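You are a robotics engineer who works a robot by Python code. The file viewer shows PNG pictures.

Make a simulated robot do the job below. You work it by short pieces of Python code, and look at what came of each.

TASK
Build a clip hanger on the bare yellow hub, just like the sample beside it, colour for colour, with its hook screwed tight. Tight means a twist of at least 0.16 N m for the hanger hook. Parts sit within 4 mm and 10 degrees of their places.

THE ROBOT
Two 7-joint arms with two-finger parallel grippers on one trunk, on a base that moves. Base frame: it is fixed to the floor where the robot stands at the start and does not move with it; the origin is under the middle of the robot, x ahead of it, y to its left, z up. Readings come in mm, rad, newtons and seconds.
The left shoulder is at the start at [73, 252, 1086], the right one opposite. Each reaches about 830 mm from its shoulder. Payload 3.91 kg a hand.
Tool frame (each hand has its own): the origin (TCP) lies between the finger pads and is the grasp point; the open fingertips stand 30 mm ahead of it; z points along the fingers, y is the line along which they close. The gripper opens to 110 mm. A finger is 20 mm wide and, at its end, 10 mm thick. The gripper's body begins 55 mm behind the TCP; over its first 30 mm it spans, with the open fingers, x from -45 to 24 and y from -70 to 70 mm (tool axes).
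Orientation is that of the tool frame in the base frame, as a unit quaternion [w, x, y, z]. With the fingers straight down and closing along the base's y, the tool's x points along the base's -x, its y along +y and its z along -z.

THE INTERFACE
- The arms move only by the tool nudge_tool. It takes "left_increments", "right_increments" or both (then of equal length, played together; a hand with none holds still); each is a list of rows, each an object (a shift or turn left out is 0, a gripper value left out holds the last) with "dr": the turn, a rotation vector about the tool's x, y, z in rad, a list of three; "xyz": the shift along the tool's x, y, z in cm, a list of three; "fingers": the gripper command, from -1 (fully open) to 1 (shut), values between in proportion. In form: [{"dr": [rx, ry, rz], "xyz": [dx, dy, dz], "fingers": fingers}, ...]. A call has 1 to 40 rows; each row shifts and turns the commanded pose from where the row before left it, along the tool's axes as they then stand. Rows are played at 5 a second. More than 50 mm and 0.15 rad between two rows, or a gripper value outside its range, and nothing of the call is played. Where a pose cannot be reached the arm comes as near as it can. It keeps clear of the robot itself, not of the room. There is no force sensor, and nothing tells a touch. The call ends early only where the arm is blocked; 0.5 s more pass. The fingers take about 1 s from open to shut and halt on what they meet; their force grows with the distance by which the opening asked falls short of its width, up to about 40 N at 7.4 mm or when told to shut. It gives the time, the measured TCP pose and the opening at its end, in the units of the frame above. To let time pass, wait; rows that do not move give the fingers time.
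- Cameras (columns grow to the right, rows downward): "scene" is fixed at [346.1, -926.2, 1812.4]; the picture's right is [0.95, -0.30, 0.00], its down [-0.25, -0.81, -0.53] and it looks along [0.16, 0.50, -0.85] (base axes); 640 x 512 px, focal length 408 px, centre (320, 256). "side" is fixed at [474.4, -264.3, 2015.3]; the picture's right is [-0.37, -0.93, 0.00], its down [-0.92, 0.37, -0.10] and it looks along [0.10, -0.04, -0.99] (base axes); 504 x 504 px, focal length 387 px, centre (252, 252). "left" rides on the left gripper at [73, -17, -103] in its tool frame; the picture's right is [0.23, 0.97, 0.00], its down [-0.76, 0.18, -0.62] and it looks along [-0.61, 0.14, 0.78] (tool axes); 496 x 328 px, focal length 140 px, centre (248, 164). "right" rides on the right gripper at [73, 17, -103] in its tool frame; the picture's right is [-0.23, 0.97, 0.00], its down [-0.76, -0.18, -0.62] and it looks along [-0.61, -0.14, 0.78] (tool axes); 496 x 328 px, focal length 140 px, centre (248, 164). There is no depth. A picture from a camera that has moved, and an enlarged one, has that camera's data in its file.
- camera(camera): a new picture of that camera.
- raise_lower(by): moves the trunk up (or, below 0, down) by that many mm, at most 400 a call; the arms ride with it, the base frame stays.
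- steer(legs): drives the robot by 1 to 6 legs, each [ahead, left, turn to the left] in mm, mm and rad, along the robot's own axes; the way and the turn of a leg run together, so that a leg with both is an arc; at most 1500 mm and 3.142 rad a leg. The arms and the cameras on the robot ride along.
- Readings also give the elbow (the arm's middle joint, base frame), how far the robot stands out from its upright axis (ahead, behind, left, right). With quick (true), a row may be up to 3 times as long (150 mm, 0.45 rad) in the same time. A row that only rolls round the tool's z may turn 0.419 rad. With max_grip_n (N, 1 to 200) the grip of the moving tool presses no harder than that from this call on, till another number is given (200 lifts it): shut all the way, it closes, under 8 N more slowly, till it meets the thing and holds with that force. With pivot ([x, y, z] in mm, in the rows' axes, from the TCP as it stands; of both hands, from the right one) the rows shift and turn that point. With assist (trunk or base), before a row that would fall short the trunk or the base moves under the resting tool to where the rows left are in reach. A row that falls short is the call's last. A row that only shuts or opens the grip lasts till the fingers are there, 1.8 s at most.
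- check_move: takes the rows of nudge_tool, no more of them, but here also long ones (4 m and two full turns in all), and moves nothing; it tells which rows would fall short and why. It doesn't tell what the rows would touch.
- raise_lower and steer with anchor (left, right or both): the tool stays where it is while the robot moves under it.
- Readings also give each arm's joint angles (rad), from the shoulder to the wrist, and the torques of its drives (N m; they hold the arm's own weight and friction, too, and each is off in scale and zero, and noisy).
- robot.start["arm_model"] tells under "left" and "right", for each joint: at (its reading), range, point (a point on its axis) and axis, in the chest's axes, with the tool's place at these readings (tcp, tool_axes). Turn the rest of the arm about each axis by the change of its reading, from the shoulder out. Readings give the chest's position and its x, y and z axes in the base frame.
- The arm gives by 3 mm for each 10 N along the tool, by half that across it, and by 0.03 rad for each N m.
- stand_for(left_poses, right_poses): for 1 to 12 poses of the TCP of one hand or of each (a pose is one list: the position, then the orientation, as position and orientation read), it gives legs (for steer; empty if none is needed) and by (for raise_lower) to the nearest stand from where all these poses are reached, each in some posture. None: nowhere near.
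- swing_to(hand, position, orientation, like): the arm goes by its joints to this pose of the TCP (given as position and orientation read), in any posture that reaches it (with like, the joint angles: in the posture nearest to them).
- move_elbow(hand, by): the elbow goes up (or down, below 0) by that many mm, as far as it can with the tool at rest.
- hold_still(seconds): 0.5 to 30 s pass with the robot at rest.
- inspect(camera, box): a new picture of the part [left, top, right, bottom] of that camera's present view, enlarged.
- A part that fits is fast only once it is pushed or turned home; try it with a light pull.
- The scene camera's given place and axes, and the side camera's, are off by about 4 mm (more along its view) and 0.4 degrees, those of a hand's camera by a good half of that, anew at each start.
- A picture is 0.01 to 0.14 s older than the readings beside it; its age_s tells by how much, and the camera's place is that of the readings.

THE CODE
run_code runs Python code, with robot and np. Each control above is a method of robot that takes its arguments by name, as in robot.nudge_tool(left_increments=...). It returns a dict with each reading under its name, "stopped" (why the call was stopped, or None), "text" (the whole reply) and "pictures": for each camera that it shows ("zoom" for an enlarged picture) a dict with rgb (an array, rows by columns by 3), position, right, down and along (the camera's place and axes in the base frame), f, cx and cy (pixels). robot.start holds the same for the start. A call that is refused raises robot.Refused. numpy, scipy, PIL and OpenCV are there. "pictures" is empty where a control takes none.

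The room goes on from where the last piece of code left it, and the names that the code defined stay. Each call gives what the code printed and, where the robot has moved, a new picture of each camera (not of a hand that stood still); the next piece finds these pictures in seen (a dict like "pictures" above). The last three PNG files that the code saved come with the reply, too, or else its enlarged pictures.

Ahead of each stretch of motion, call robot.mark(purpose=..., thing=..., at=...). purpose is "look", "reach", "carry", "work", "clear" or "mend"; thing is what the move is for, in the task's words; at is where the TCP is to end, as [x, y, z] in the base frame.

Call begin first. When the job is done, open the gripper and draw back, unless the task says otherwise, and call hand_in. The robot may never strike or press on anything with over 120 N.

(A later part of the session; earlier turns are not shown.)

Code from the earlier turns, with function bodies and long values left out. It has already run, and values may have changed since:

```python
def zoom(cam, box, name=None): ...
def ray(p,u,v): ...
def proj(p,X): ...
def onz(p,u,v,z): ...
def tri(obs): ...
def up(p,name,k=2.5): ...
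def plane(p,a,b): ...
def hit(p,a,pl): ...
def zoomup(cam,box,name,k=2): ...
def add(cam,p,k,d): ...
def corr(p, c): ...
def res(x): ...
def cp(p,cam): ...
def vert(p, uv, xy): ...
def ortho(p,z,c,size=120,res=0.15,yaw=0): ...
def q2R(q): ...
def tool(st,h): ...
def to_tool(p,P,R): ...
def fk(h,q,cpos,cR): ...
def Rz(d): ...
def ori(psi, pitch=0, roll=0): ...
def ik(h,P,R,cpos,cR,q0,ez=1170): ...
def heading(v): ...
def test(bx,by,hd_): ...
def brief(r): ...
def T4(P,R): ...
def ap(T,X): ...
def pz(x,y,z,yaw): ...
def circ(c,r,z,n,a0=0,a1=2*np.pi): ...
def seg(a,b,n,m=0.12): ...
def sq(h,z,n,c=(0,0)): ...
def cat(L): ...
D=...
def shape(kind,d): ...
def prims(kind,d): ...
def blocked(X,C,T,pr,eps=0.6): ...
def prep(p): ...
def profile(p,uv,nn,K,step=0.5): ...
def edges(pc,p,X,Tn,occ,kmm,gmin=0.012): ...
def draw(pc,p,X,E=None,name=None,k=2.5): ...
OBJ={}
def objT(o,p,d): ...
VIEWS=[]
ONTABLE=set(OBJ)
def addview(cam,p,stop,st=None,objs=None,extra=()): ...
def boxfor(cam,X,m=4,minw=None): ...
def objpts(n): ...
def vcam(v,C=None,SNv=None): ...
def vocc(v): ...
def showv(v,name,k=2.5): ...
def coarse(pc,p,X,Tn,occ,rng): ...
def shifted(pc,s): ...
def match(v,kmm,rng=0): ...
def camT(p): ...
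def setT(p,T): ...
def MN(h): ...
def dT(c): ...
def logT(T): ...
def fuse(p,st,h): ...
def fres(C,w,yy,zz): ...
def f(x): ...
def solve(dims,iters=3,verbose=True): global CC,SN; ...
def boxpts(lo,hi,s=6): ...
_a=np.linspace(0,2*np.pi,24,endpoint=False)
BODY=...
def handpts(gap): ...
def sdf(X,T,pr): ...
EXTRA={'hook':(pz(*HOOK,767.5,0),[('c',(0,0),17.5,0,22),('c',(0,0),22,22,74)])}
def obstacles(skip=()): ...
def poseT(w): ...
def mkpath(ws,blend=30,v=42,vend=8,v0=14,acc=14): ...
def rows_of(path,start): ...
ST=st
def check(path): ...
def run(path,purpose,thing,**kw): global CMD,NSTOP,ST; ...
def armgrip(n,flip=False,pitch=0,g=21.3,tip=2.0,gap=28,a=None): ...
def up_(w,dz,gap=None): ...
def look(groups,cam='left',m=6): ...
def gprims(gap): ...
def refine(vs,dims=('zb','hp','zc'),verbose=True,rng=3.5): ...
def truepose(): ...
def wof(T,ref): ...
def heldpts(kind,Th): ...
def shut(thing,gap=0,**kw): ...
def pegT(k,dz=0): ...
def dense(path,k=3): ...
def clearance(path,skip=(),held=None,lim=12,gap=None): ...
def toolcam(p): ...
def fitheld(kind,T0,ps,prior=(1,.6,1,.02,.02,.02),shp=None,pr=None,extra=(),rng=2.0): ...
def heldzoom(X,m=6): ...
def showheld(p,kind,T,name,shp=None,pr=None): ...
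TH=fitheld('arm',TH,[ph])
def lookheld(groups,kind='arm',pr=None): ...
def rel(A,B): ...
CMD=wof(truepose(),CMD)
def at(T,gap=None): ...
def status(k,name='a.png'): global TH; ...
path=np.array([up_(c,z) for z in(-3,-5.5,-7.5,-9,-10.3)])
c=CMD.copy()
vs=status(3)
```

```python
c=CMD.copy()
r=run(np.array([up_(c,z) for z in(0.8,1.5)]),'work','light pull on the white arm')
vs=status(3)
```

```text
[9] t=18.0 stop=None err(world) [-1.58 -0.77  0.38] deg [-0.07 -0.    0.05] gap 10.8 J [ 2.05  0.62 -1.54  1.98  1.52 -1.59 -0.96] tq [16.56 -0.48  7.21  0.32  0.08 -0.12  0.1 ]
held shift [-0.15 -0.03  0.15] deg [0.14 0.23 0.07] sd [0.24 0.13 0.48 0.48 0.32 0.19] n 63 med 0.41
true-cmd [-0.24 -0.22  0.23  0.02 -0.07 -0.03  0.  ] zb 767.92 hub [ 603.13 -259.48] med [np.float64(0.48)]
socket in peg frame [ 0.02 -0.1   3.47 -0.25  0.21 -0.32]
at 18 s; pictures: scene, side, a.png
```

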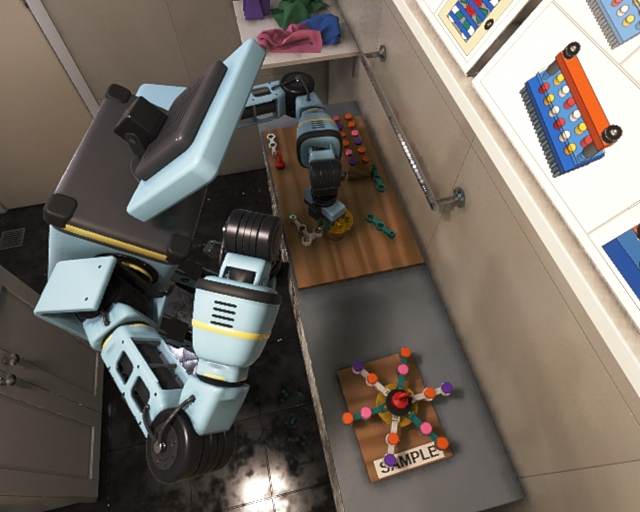

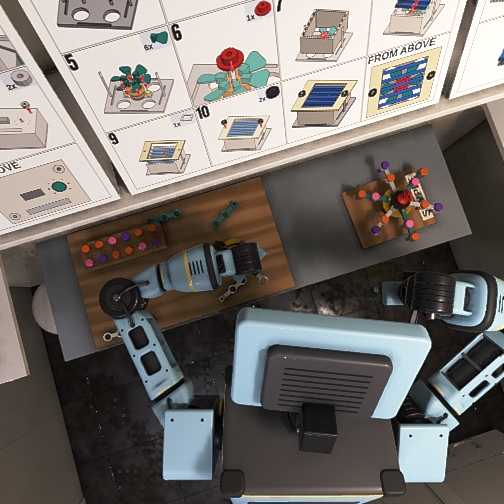

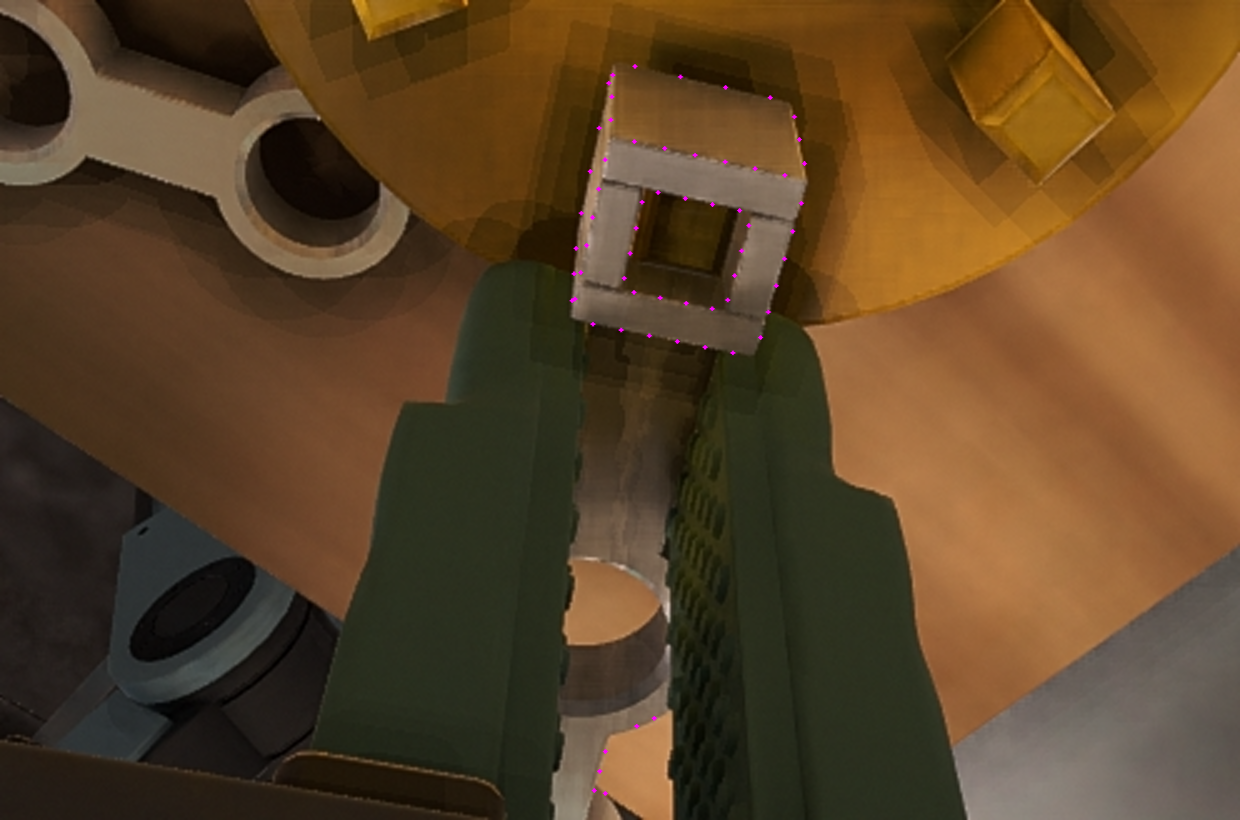

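```python
c=up_(CMD,-3.3)   # commanded pose with the socket just on the plate
r=run(np.array([up_(c,z) for z in(8,14,18,14,9,4.5,1,-2,-5,-7.5,-9)]),'work','press the white arm home')
vs=status(3)
```

```text
[10] t=20.3 stop=None err(world) [-0.68 -0.67 10.38] deg [ 0.19 -0.65  0.16] gap 10.8 J [ 2.04  0.61 -1.54  1.97  1.5  -1.59 -0.96] tq [ 8.76 -1.66  2.06 -0.23 -0.2   0.61  0.04]
held shift [-0.    0.    0.11] deg [ 0.03 -0.14 -0.02] sd [0.25 0.13 0.48 0.49 0.32 0.18] n 63 med 0.47
true-cmd [-0.19 -0.7   9.35  0.14 -0.7  -0.12  0.  ] zb 767.96 hub [ 603.12 -259.46] med [np.float64(0.43)]
socket in peg frame [-0.17  0.37  0.6  -0.13  0.71 -0.26]
at 20 s; pictures: scene, left, side, a.png
```

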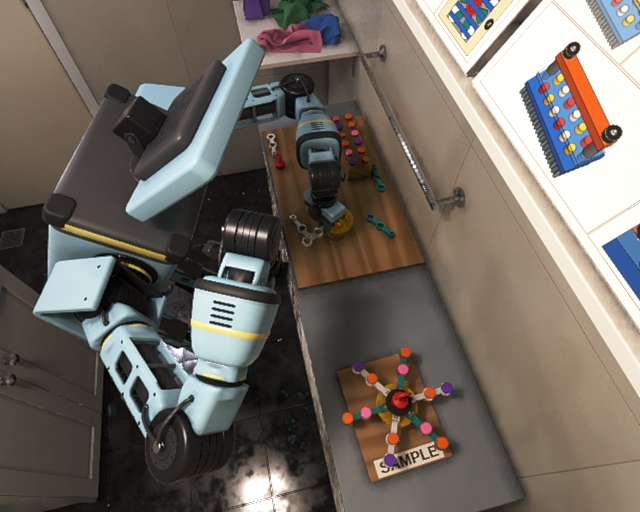

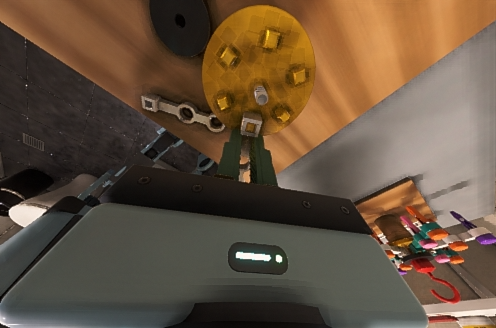

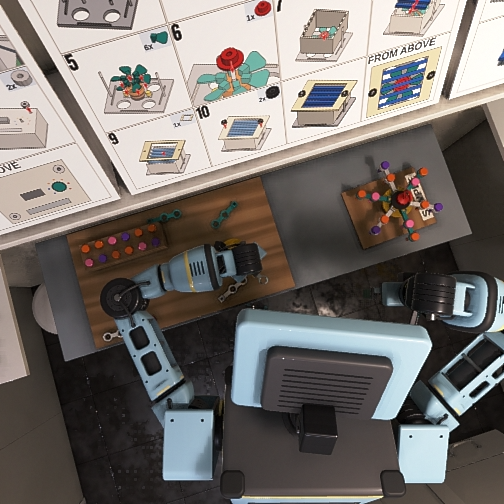

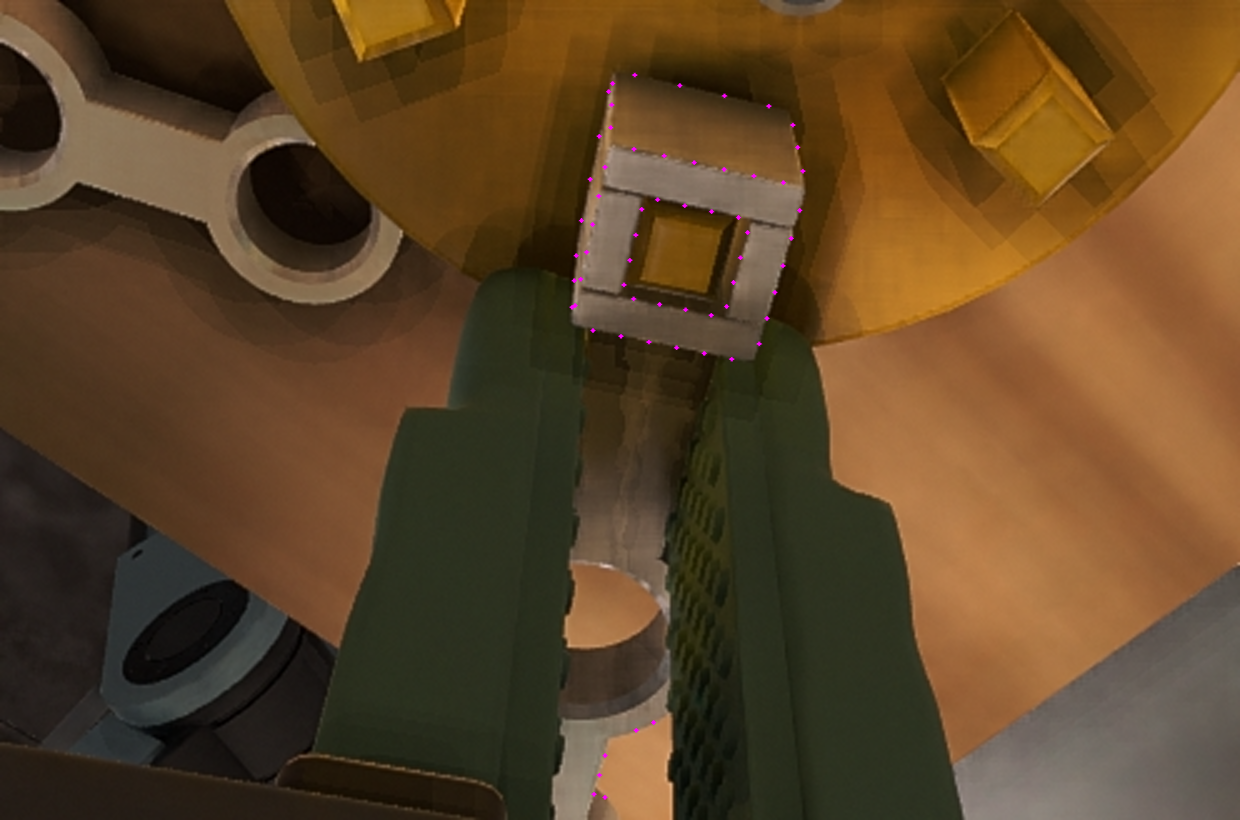

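```python
r=run(np.array([up_(c,z) for z in(-5,-1.5,1,2.1)]),'work','light pull on the white arm')
vs=status(3)
```

```text
[11] t=21.6 stop=None err(world) [-0.58 -0.67  0.58] deg [0.04 0.02 0.05] gap 10.8 J [ 2.04  0.62 -1.54  1.97  1.51 -1.58 -0.96] tq [16.94  0.05  7.34  0.67  0.09 -0.12  0.1 ]
held shift [ 0.03  0.02 -0.06] deg [-0.06  0.   -0.04] sd [0.24 0.13 0.47 0.49 0.31 0.18] n 63 med 0.42
true-cmd [-0.4  -0.35 -0.2   0.09 -0.06  0.07  0.  ] zb 767.99 hub [ 603.16 -259.51] med [np.float64(0.36)]
socket in peg frame [ 0.26 -0.18  1.81 -0.38  0.07 -0.38]
at 22 s; pictures: scene, side, a.png
```

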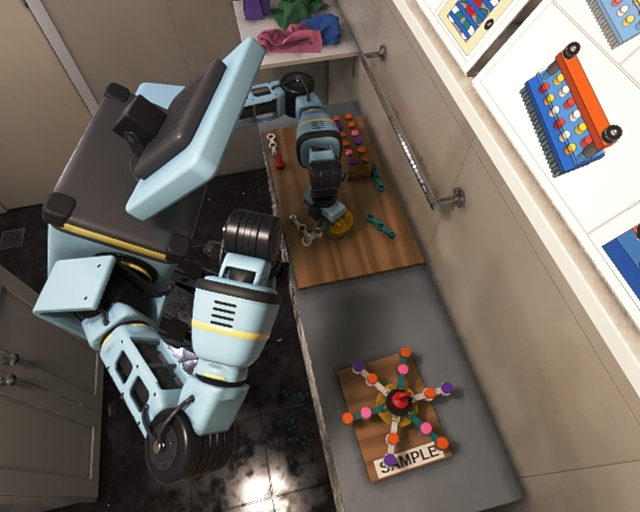

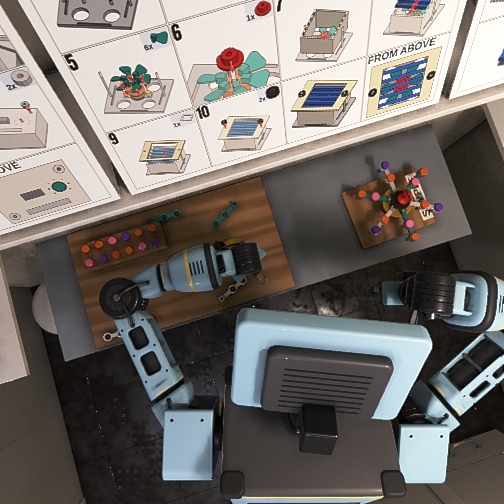

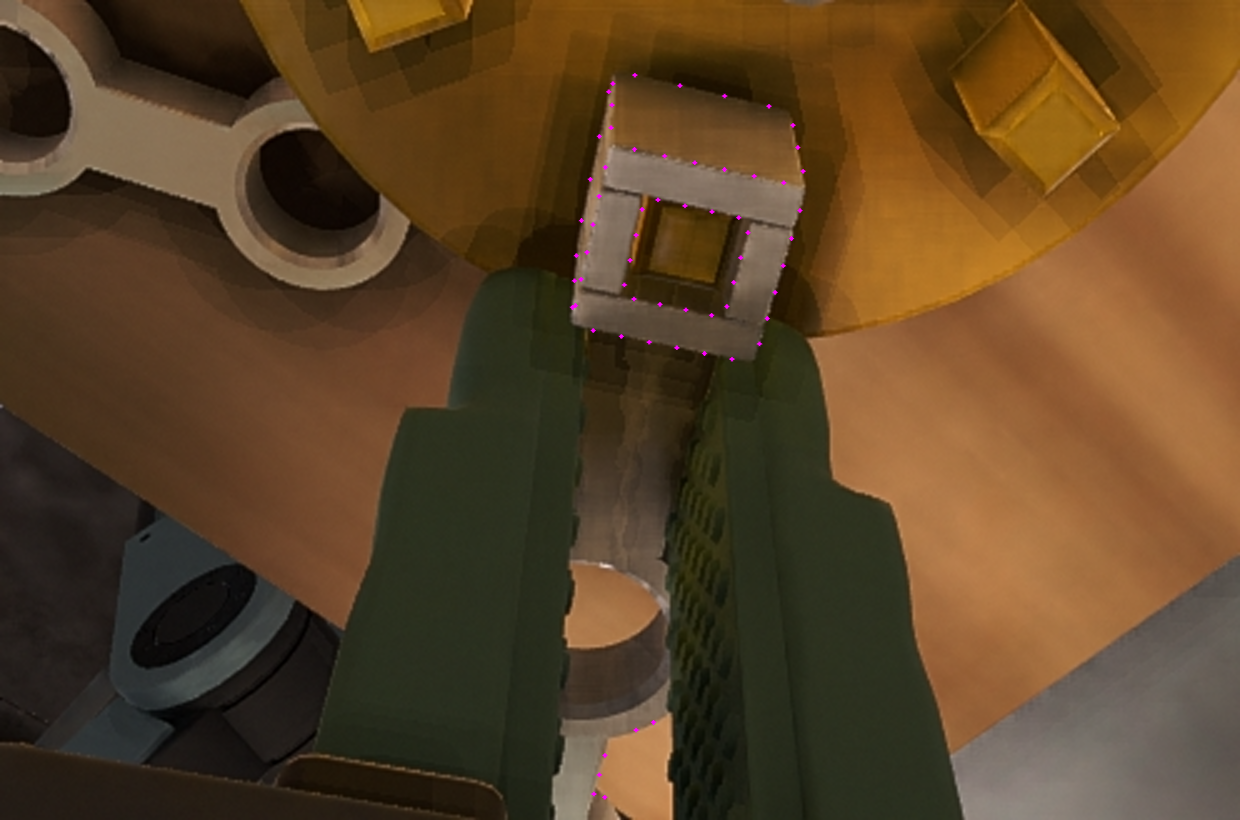

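```python
def shoulder():
    return np.array(ST['chest position'])+np.array(ST['chest axes']).T@[20,252,0]
def elbow_for(Wp,E0):
    Sx=shoulder();d=Wp-Sx;Ld=np.linalg.norm(d);u=d/Ld;a=(334**2-309**2+Ld**2)/(2*Ld);h=np.sqrt(max(334**2-a*a,1))
    side=np.cross([0,0,1],u);side/=np.linalg.norm(side);upv=np.cross(u,side)
    return [Sx+a*u+h*(np.cos(t)*side+np.sin(t)*upv) for t in np.radians([-5,25])]
def forearm(T):
    Wp=ap(T,np.array([[0,0,-190.]]))[0];out=[]
    for E in elbow_for(Wp,None):
        u=E-Wp;u/=np.linalg.norm(u);a=np.cross(u,T[:3,2]);a/=np.linalg.norm(a);b=np.cross(u,a)
        ring=lambda r:np.stack([np.sign(np.cos(_a))*np.abs(np.cos(_a))**.6*r,np.sign(np.sin(_a))*np.abs(np.sin(_a))**.6*r],1)
        for s,r in((55,58),(90,58),(130,54),(180,45),(240,45),(309,55),(350,45)): out.append(Wp+s*u+ring(r)@np.array([a,b]))
        for s in(-46,-38,0,38,46): out.append(Wp+s*a+(38 if abs(s)<40 else 20)*np.stack([np.cos(_a),np.sin(_a)],1)@np.array([u,b]))
    return np.vstack(out)
BODY['wrist']=np.array([[40*np.cos(a),40*np.sin(a),z] for a in _a for z in(-112,-125,-140,-155)])
def _cl(path,skip=(),held=None,lim=12):
    O=obstacles(skip);res={}
    for i,w in enumerate(path):
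        T=poseT(w);Hp={k:ap(T,X) for k,X in handpts(max(w[6],0)).items()}
        if held is not None: Hp['held']=ap(T,held)
        Hp['forearm']=forearm(T)
        for k,X in Hp.items():
            for n,f in O.items():
                if k in('forearm','wrist') and n not in('wall','rail','hook'): continue
                d=f(X).min()
                if d<lim and d<res.get((k,n),(1e9,))[0]: res[(k,n)]=(round(float(d),1),i)
    print('clearance (of',len(path),'):',{f'{a}-{b}':v for (a,b),v in sorted(res.items(),key=lambda t:t[1][0])})
print('elbow',ST['left_elbow'],elbow_for(ap(poseT(CMD),np.array([[0,0,-190.]]))[0],None))
def placed(n,k): EXTRA[n]=(pegT(k),prims('arm',D))
seat=up_(c,-0.6);opn=up_(c,0,24)
for pi in(0,8):
    G=armgrip('T1',flip=True,pitch=pi,g=21.3-pi*.13,gap=26,a=115)
    Hv=up_(G,24)
    way=[opn,up_(opn,58),[655,-285,925,-95,pi/2,0,26],[715,-292,850,G[3],pi,0,26],Hv]
    path=mkpath(way,blend=[20,35,25]);clearance(np.vstack([opn,path]),lim=25)
```

```text
elbow [577.7, 24.4, 1069.1] [array([ 574.5 ,   27.49, 1055.41]), array([ 564.46,    6.69, 1182.55])]
clearance (of 54 ): {'fing-hub': (1.7, 2), 'forearm-rail': (3.5, 53), 'fing-T1': (10.6, 53), 'body-wall': (21.7, 53)}
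clearance (of 54 ): {'fing-hub': (1.7, 2), 'fing-T1': (12.6, 53), 'forearm-rail': (13.1, 53)}
at 22 s; pictures: none, as the robot has not moved
```

```python
BODY['cam']=np.vstack([boxpts((64,-42,-140),(108,0,-93)),boxpts((30,-24,-165),(55,-2,-125)),boxpts((55,-30,-155),(88,-5,-115))])
G=armgrip('T1',flip=True,pitch=8,g=20.3,gap=26,a=115)
THp=np.linalg.inv(poseT(G))@objT(OBJ['T1'],OBJ['T1']['p'],D)
Hp_=wof(pegT(0,21)@np.linalg.inv(THp),np.r_[0,0,0,-154,8,0,12]);clearance(np.array([Hp_,up_(Hp_,10)]*1)[:2],lim=30) if 0 else _cl([Hp_,up_(Hp_,10)],lim=30)
r=run(np.array([up_(c,0.5),up_(c,-0.7),up_(c,-0.7),up_(c,-0.2,24),up_(c,-0.2,24)]),'clear','white arm')
placed('W1',3)
Hv=up_(G,24)
path=mkpath([CMD,up_(CMD,58),[655,-285,925,-95,4,0,26],[715,-292,850,G[3],8,0,26],Hv],blend=[20,35,25])
clearance(path,lim=15)
r=run(path,'reach','teal arm')
def see(groups,name='a.png'):
    global CMD
    vs=look(groups)
    for v in vs: v['extra']+=list(EXTRA.values())
    refine(vs,verbose=False);w=wof(truepose(),CMD);print('true-cmd',w-CMD,'zb',round(D['zb'],2),'med',[np.median(np.abs(v['r'])).round(2) if len(v['r']) else None for v in vs]);showv(vs[0],name);return w
w=see([['T1'],['hub']])
zz=zoomup('right',boxfor('right',np.vstack([objpts('hub'),ap(pegT(3),shape('arm',D)[0])]),6),'b.png')
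```

```text
clearance (of 2 ): {'fing-hub': (12.1, 0)}
[12] t=22.8 stop=None err(world) [-0.88  0.03  0.98] deg [ 0.2  -0.17  0.16] gap 23.9 J [ 2.03  0.62 -1.54  1.97  1.51 -1.58 -0.96] tq [15.56  0.4   6.94  0.55  0.13 -0.05  0.  ]
clearance (of 51 ): {'fing-W1': (5.0, 2), 'fing-hub': (6.1, 0), 'fing-T1': (12.6, 50), 'forearm-rail': (13.1, 50)}
[13] t=26.7 stop=None err(world) [ 1.11  0.29 -1.02] deg [-0.07  0.04  0.16] gap 24.6 J [ 1.94  0.5  -1.51  1.23  1.45 -1.36 -0.03] tq [21.38  0.95  7.04  0.63 -0.01  0.1   0.09]
true-cmd [ 0.99  0.14 -1.3   0.09 -0.02  0.09  0.  ] zb 767.99 med [np.float64(0.59), np.float64(1.38)]
at 27 s; pictures: scene, left, side, a.png, b.png
```

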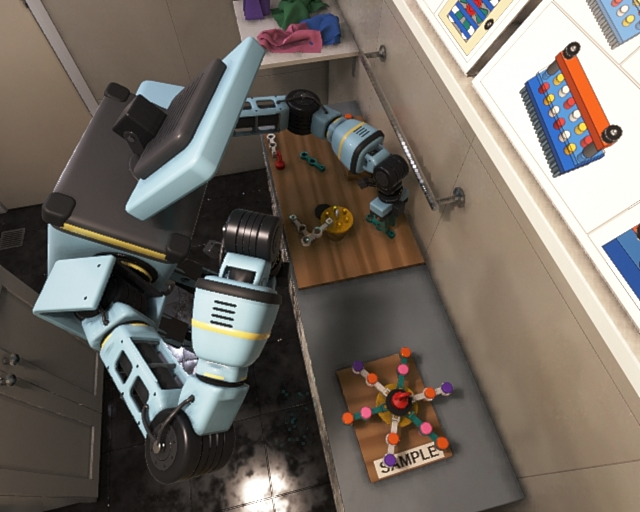

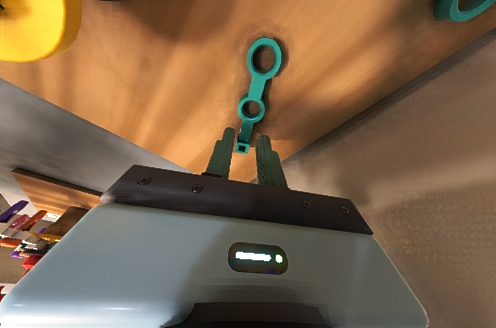

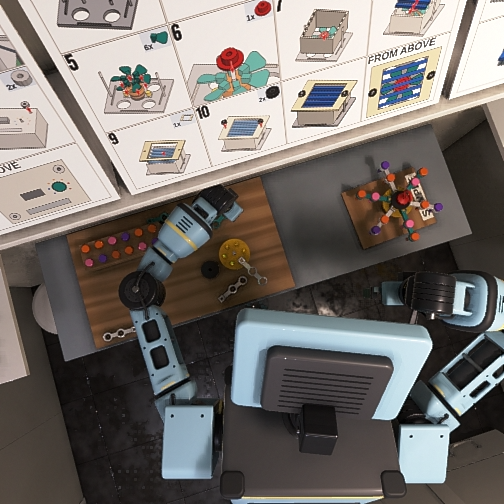

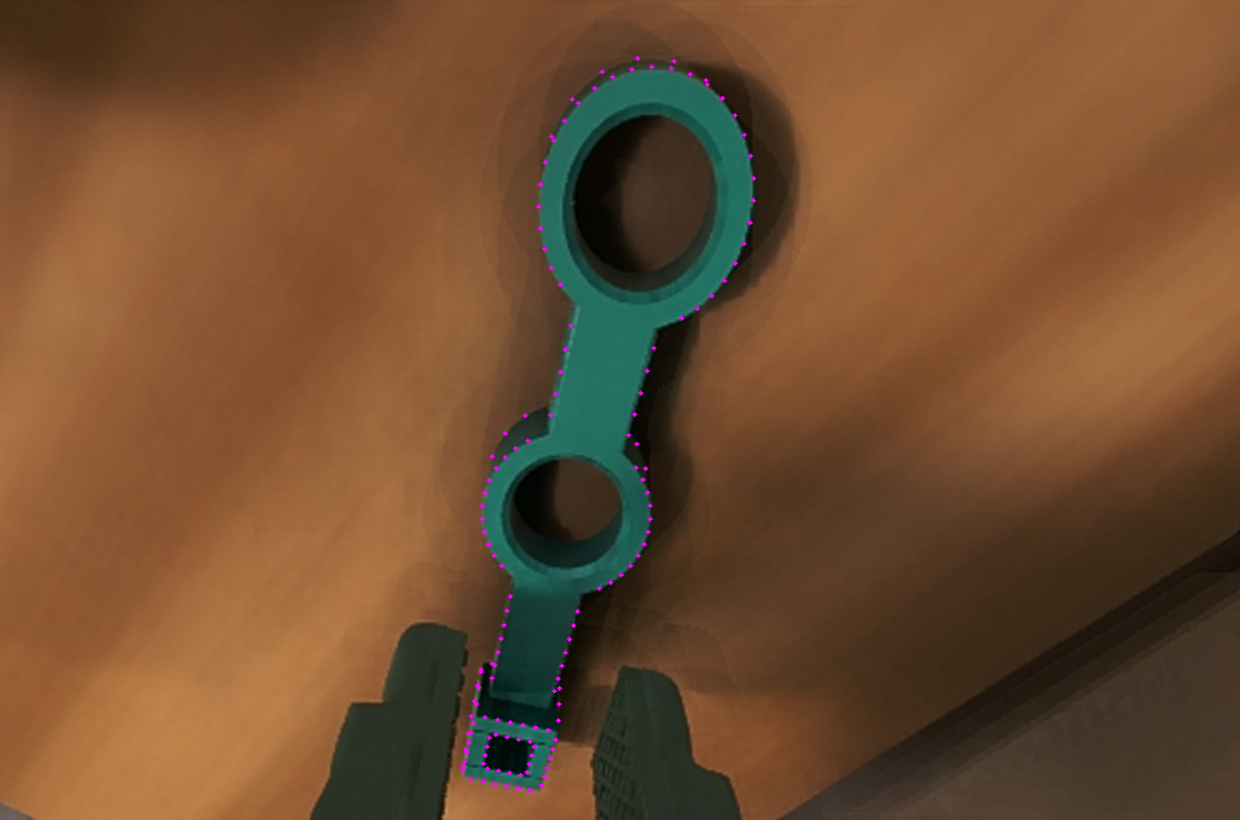

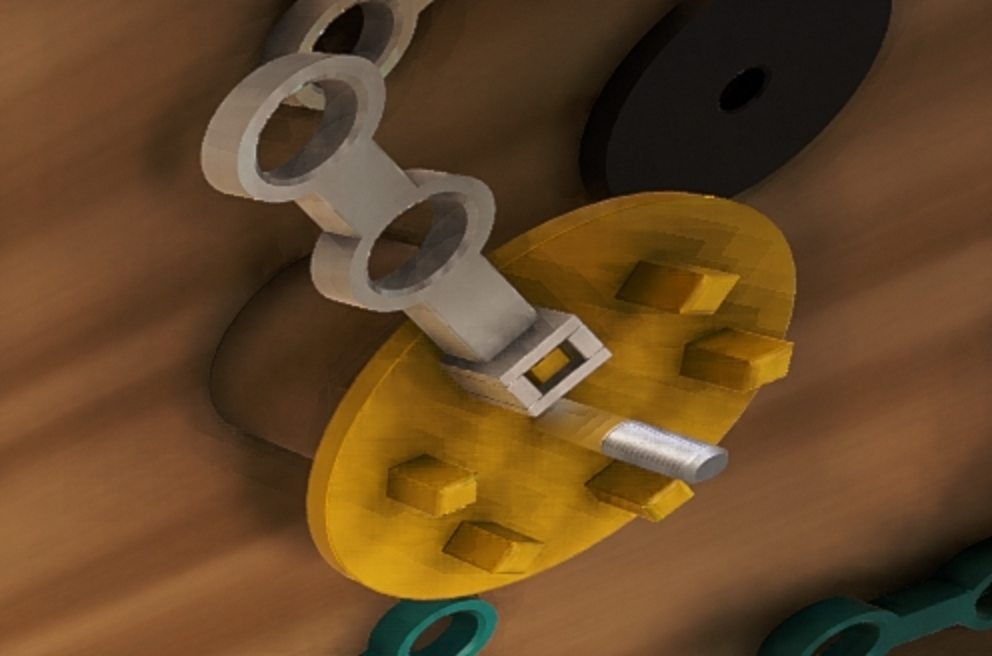

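```python
VIEWS.pop();solve(['zb','hp','zc'],2,False)
CMD=wof(truepose(),CMD)
G=armgrip('T1',flip=True,pitch=8,g=20.3,gap=25,a=115,tip=1.8)
TH=np.linalg.inv(poseT(G))@objT(OBJ['T1'],OBJ['T1']['p'],D)
r=run(mkpath([CMD,up_(G,14),G],blend=6,v=14,v0=7,vend=3,acc=5),'reach','teal arm')
r=shut('teal arm');assert 8<r['left_finger_gap']<13.5
ONTABLE.discard('T1')
H=wof(pegT(0,21)@np.linalg.inv(TH),np.r_[0,0,0,-154,8,0,0]);print(H)
path=mkpath([CMD,up_(CMD,18),[718,-275,865,-85,8,0,0],[668,-240,908,-135,8,0,0],H],blend=[10,25,25],v=36,vend=5,acc=11)
clearance(path,held=heldpts('arm',TH),gap=12,lim=20)
```

```text
[14] t=27.7 stop=None err(world) [-1.05 -0.83  1.16] deg [-0.03 -0.12  0.18] gap 24.6 J [ 1.9   0.49 -1.52  1.22  1.42 -1.33 -0.03] tq [20.51 -0.78  6.78  0.72  0.    0.15  0.1 ]
[15] t=28.5 stop=None err(world) [-1.15 -1.23  1.06] deg [-0.03 -0.12  0.18] gap 10.7 J [ 1.9   0.49 -1.52  1.22  1.42 -1.33 -0.03] tq [21.05  0.84  6.77  1.06  0.06  0.07  0.02]
[ 652.23 -235.8   899.34 -154.08    8.     -0.      0.  ]
clearance (of 48 ): {'held-board': (4.3, 0), 'forearm-rail': (4.6, 12), 'held-hub': (5.0, 47), 'fing-board': (6.1, 0), 'fing-hub': (11.9, 47)}
at 29 s; pictures: scene, left, side
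```

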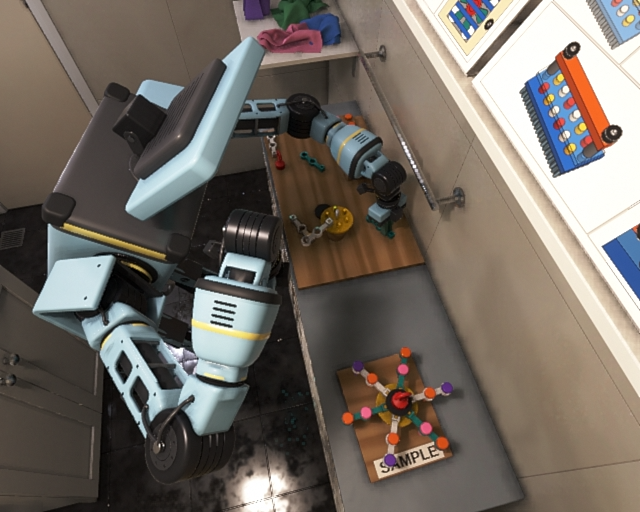

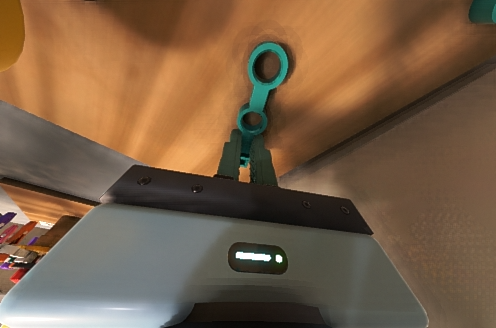

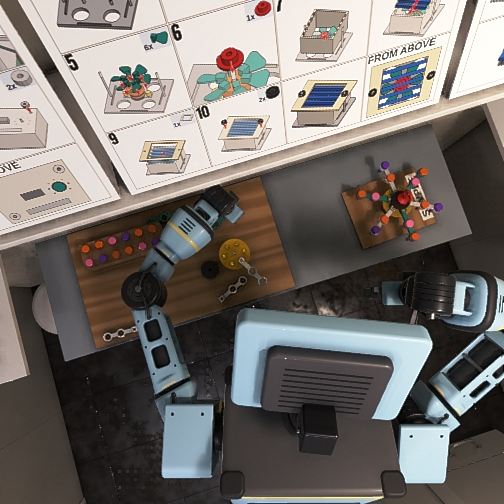

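```python
path=mkpath([CMD,up_(CMD,12),[712,-278,840,-80,8,0,0],[684,-250,905,-120,8,0,0],up_(H,8),H],blend=[8,25,25,8],v=36,vend=5,acc=11)
clearance(path,held=heldpts('arm',TH),gap=12,lim=20)
r=run(path,'carry','teal arm')
def status(k,name='a.png',name2='b.png',grp=('hub',)):
    global TH
    ph=heldzoom(ap(TH,np.array([[-8,-8,0],[60 if TH[0,3]>0 else 104,8,12.]])));TH=fitheld('arm',TH,[ph],prior=(1,.6,.7,.02,.02,.02));showheld(ph,'arm',TH,name)
    vs=lookheld([[g] for g in grp]);print('socket in peg frame',rel(pegT(k),truepose()@TH));showv(vs[0],name2);return vs
def lookheld(groups,kind='arm',pr=None):
    vs=look(groups)
    for v in vs:
        v['extra'].append((T4(*tool(ST,'left'))@TH,[(p[0],tuple(np.array(p[1])-1.5),tuple(np.array(p[2])+1.5)) if p[0]=='b' else ('c',p[1],p[2]+1.5,p[3]-1,p[4]+1) for p in (pr if pr is not None else prims(kind,D))]));v['extra']+=list(EXTRA.values())
    refine(vs,verbose=False);print('true-cmd',wof(truepose(),CMD)-CMD,'zb',round(D['zb'],2),'hub',OBJ['hub']['p'][:2],'med',[(len(v['r']),np.median(np.abs(v['r'])).round(2)) if len(v['r']) else None for v in vs]);return vs
vs=status(0)
```

```text
clearance (of 48 ): {'held-board': (4.1, 0), 'held-hub': (5.0, 47), 'fing-board': (5.8, 0), 'fing-hub': (11.9, 47), 'forearm-rail': (16.5, 19)}
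[16] t=32.1 stop=None err(world) [-2.63 -0.8   1.56] deg [ 0.17 -0.31  0.25] gap 10.6 J [ 2.03  0.73 -1.46  1.68  1.65 -1.61 -1.36] tq [17.99 -0.33  7.29  0.51  0.04  0.04  0.05]
held shift [-0.53  0.22 -0.66] deg [ 0.42  0.66 -0.46] sd [0.11 0.21 0.28 0.63 0.35 0.15] n 85 med 0.39
true-cmd [-1.35 -0.28  0.64  0.28 -0.35  0.01  0.  ] zb 768.08 hub [ 603.15 -259.62] med [(58, np.float64(0.8))]
socket in peg frame [-1.61  0.43 20.77  0.43  0.32 -0.16]
at 32 s; pictures: scene, left, side, a.png, b.png
```

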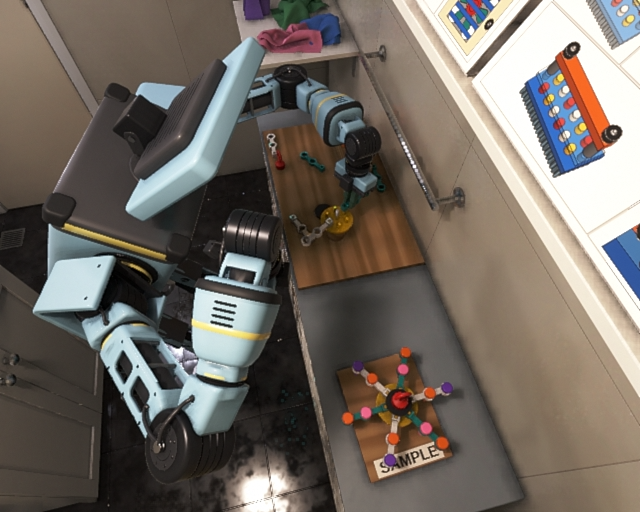

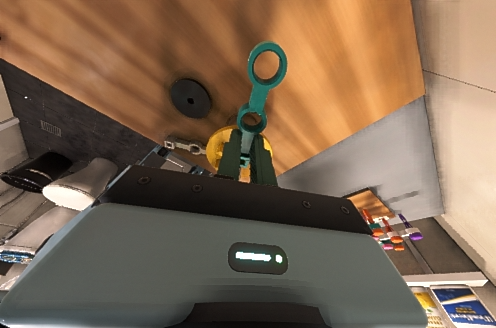

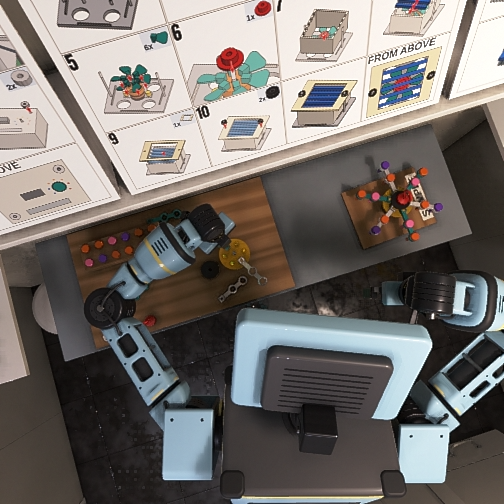

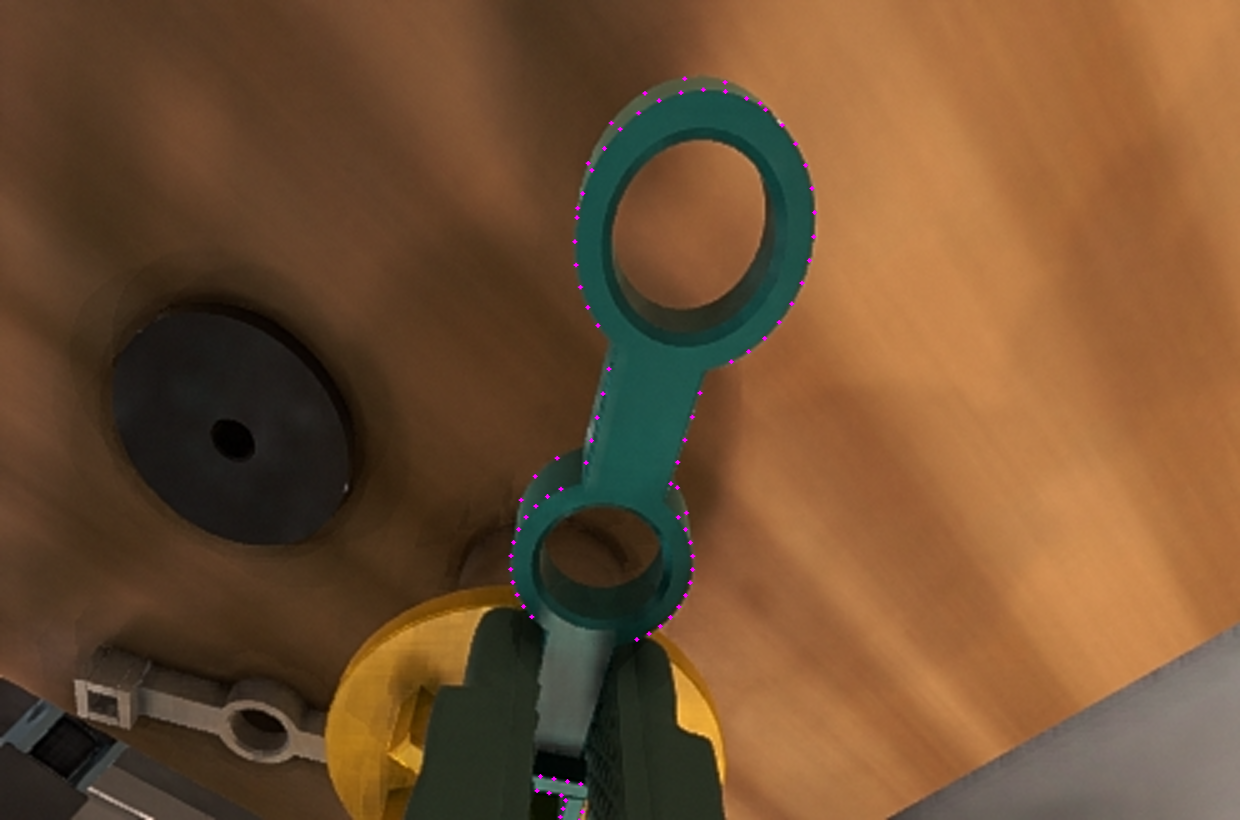

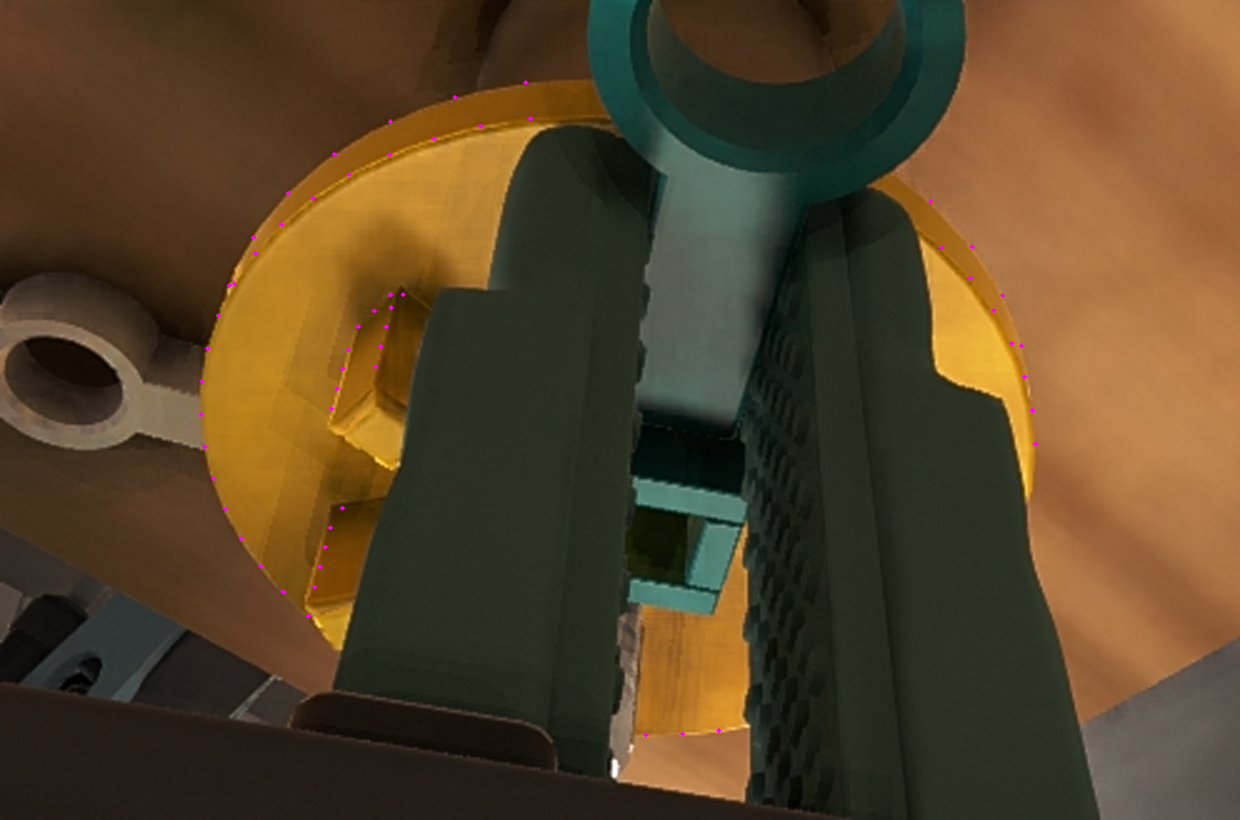

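```python
vs=lookheld([['washer','W2']]);print('socket in peg frame',rel(pegT(0),truepose()@TH))
def side_check(cam,name,Tpart,kind='arm',k=2.5,shp=None,pr=None):
    X=ap(Tpart,(shp if shp is not None else shape(kind,D))[0]);p=zoom(cam,boxfor(cam,np.vstack([objpts('hub'),X]),3))
    pc=vcam([v for v in VIEWS if v['stop']==('right',1)][0]) if cam=='right' else cp(p,cam)
    pc=dict(pc,f=p['f'],cx=p['cx'],cy=p['cy']);Xh=objpts('hub');occ=[(Tpart,pr if pr is not None else prims(kind,D)),(objT(OBJ['hub'],OBJ['hub']['p'],D),prims('hub',D)),(poseT(CMD),gprims(ST['left_finger_gap']))]
    X=np.vstack([X,Xh]);ok=np.ones(len(X),bool)
    for T,pr_ in occ: ok&=~blocked(X,pc['position'],T,pr_)
    draw(pc,p,X[ok],name=name,k=k)
side_check('right','a.png',truepose()@TH);side_check('scene','b.png',truepose()@TH,k=2)
```

```text
true-cmd [-1.4  -0.3   0.58  0.28 -0.33  0.01  0.  ] zb 768.08 hub [ 603.16 -259.62] med [(151, np.float64(0.29))]
socket in peg frame [-1.67  0.43 20.7   0.43  0.33 -0.16]
at 32 s; pictures: a.png, b.png
```

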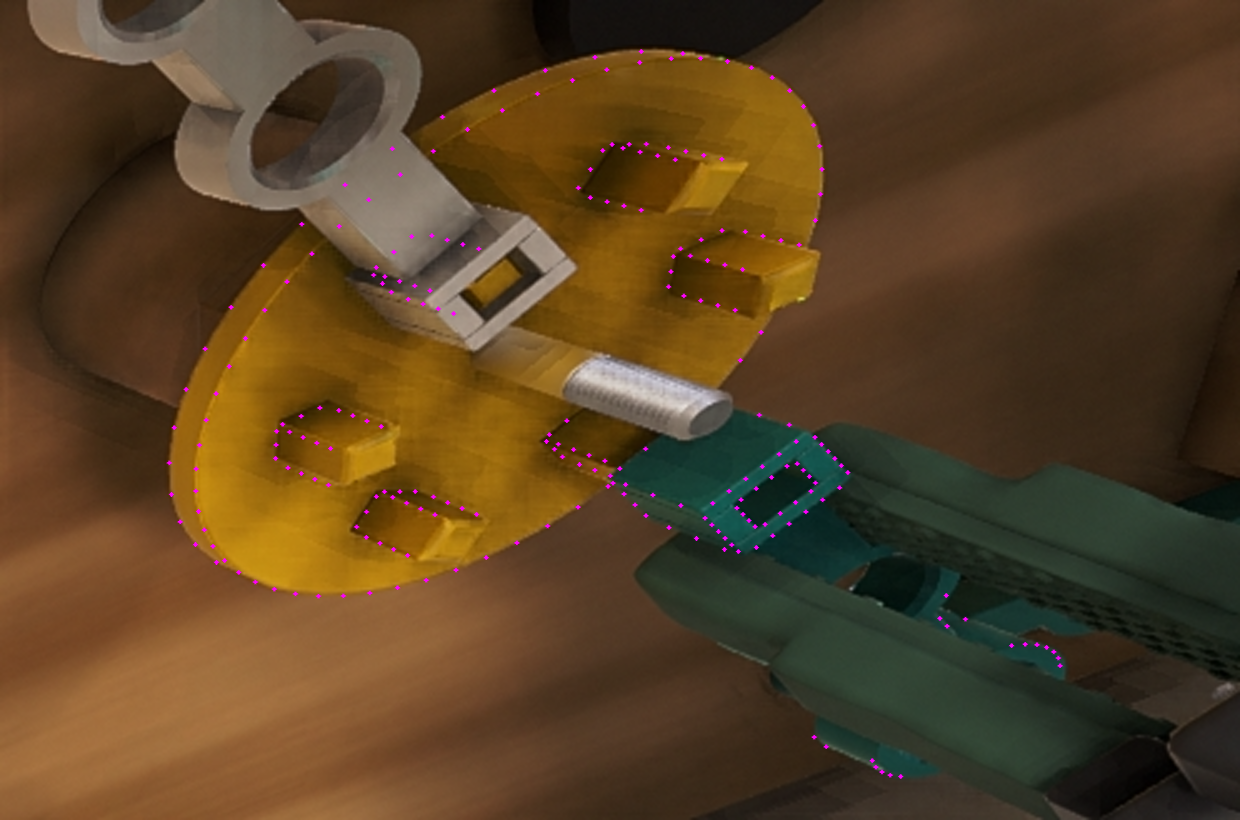

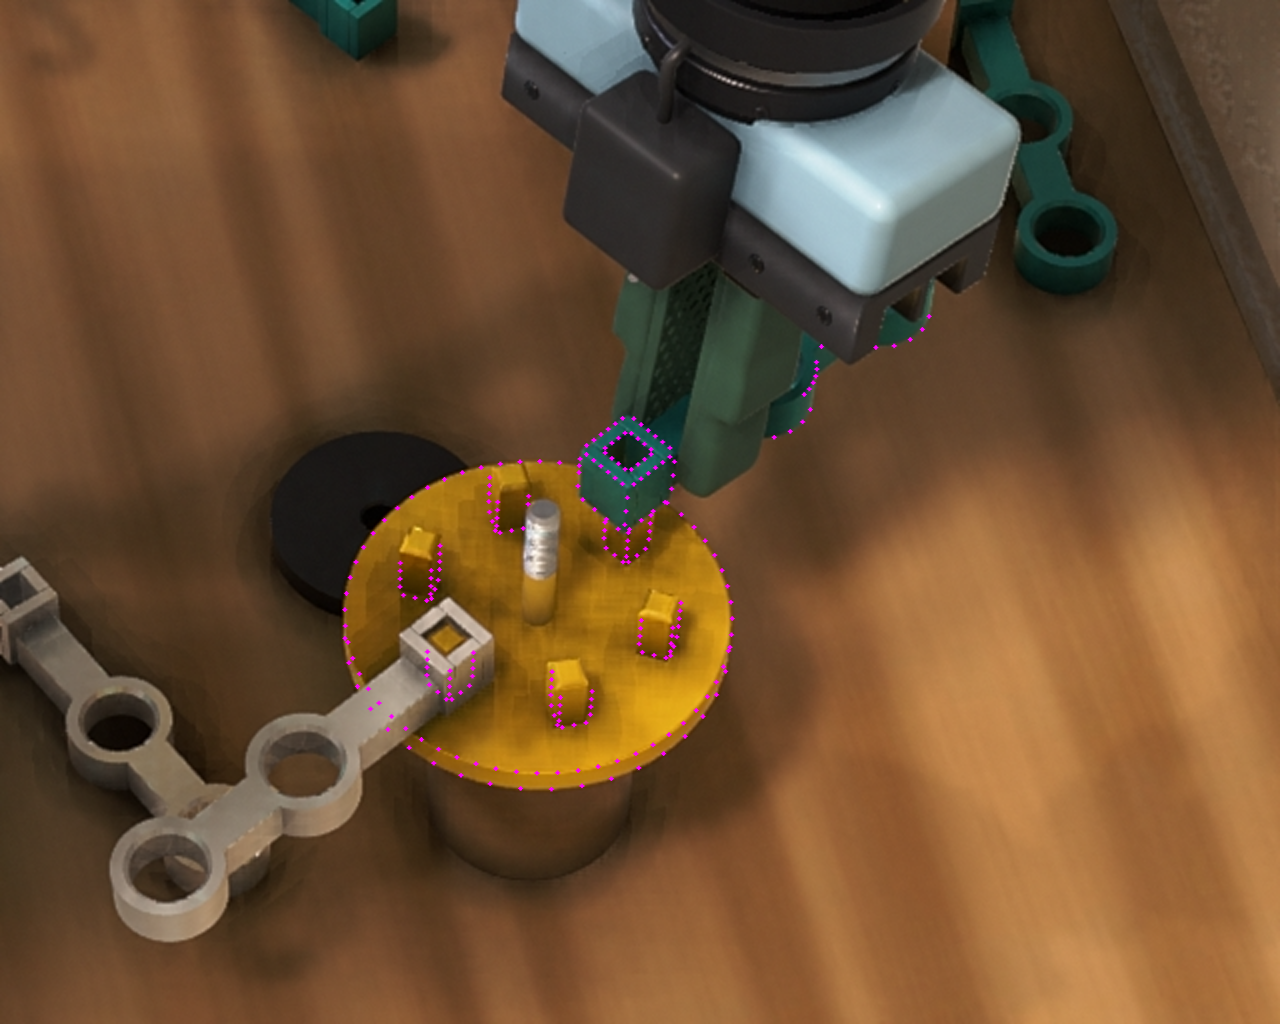

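```python
CMD=wof(truepose(),CMD)
def pressT(k,z): return pegT(k,z)@dT(np.array([0,0,0,0,np.radians(0.115*min(z,0)),0]))
path=np.array([at(pressT(0,z)) for z in(19,18,15,11,7,3.5,0.5,-2.5,-5.5,-8,-9.5)])
r=run(path,'work','press the teal arm home on its peg')
vs=status(0,grp=('hub','washer'))
r=run(np.array([at(pressT(0,z)) for z in(-5,-1,1.2,2.3)]),'work','light pull on the teal arm')
vs=status(0,grp=('hub','washer'));side_check('right','c.png',truepose()@TH)
```

```text
[17] t=34.5 stop=None err(world) [-0.02  0.73 10.08] deg [-0.59  1.01 -0.15] gap 10.6 J [ 2.    0.73 -1.49  1.68  1.62 -1.56 -1.37] tq [ 8.68 -1.5   2.34  0.02 -0.39  0.59  0.06]
held shift [ 0.04  0.04 -0.12] deg [ 0.21 -0.06  0.07] sd [0.11 0.22 0.29 0.63 0.36 0.15] n 85 med 0.33
true-cmd [ 0.96 -0.56  9.45 -0.23  1.14 -0.17  0.  ] zb 768.11 hub [ 603.13 -259.62] med [(31, np.float64(1.52)), (50, np.float64(0.64))]
socket in peg frame [ 0.   -0.91  0.28  0.04 -0.01 -0.14]
[18] t=35.5 stop=None err(world) [-0.36 -0.4  -1.29] deg [-0.04  0.15 -0.19] gap 10.9 J [ 2.    0.74 -1.48  1.69  1.63 -1.56 -1.37] tq [18.06  0.83  7.64  0.97  0.15  0.01  0.09]
held shift [-0.01  0.01  0.18] deg [0.26 0.17 0.05] sd [0.11 0.21 0.29 0.63 0.35 0.14] n 84 med 0.31
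true-cmd [-0.26 -0.4  -1.42 -0.19  0.18 -0.02  0.  ] zb 768.11 hub [ 603.14 -259.61] med [(36, np.float64(0.89)), (50, np.float64(0.23))]
socket in peg frame [-0.54 -0.17  1.13  0.24  0.35 -0.12]
at 36 s; pictures: scene, left, side, a.png, b.png, c.png
```

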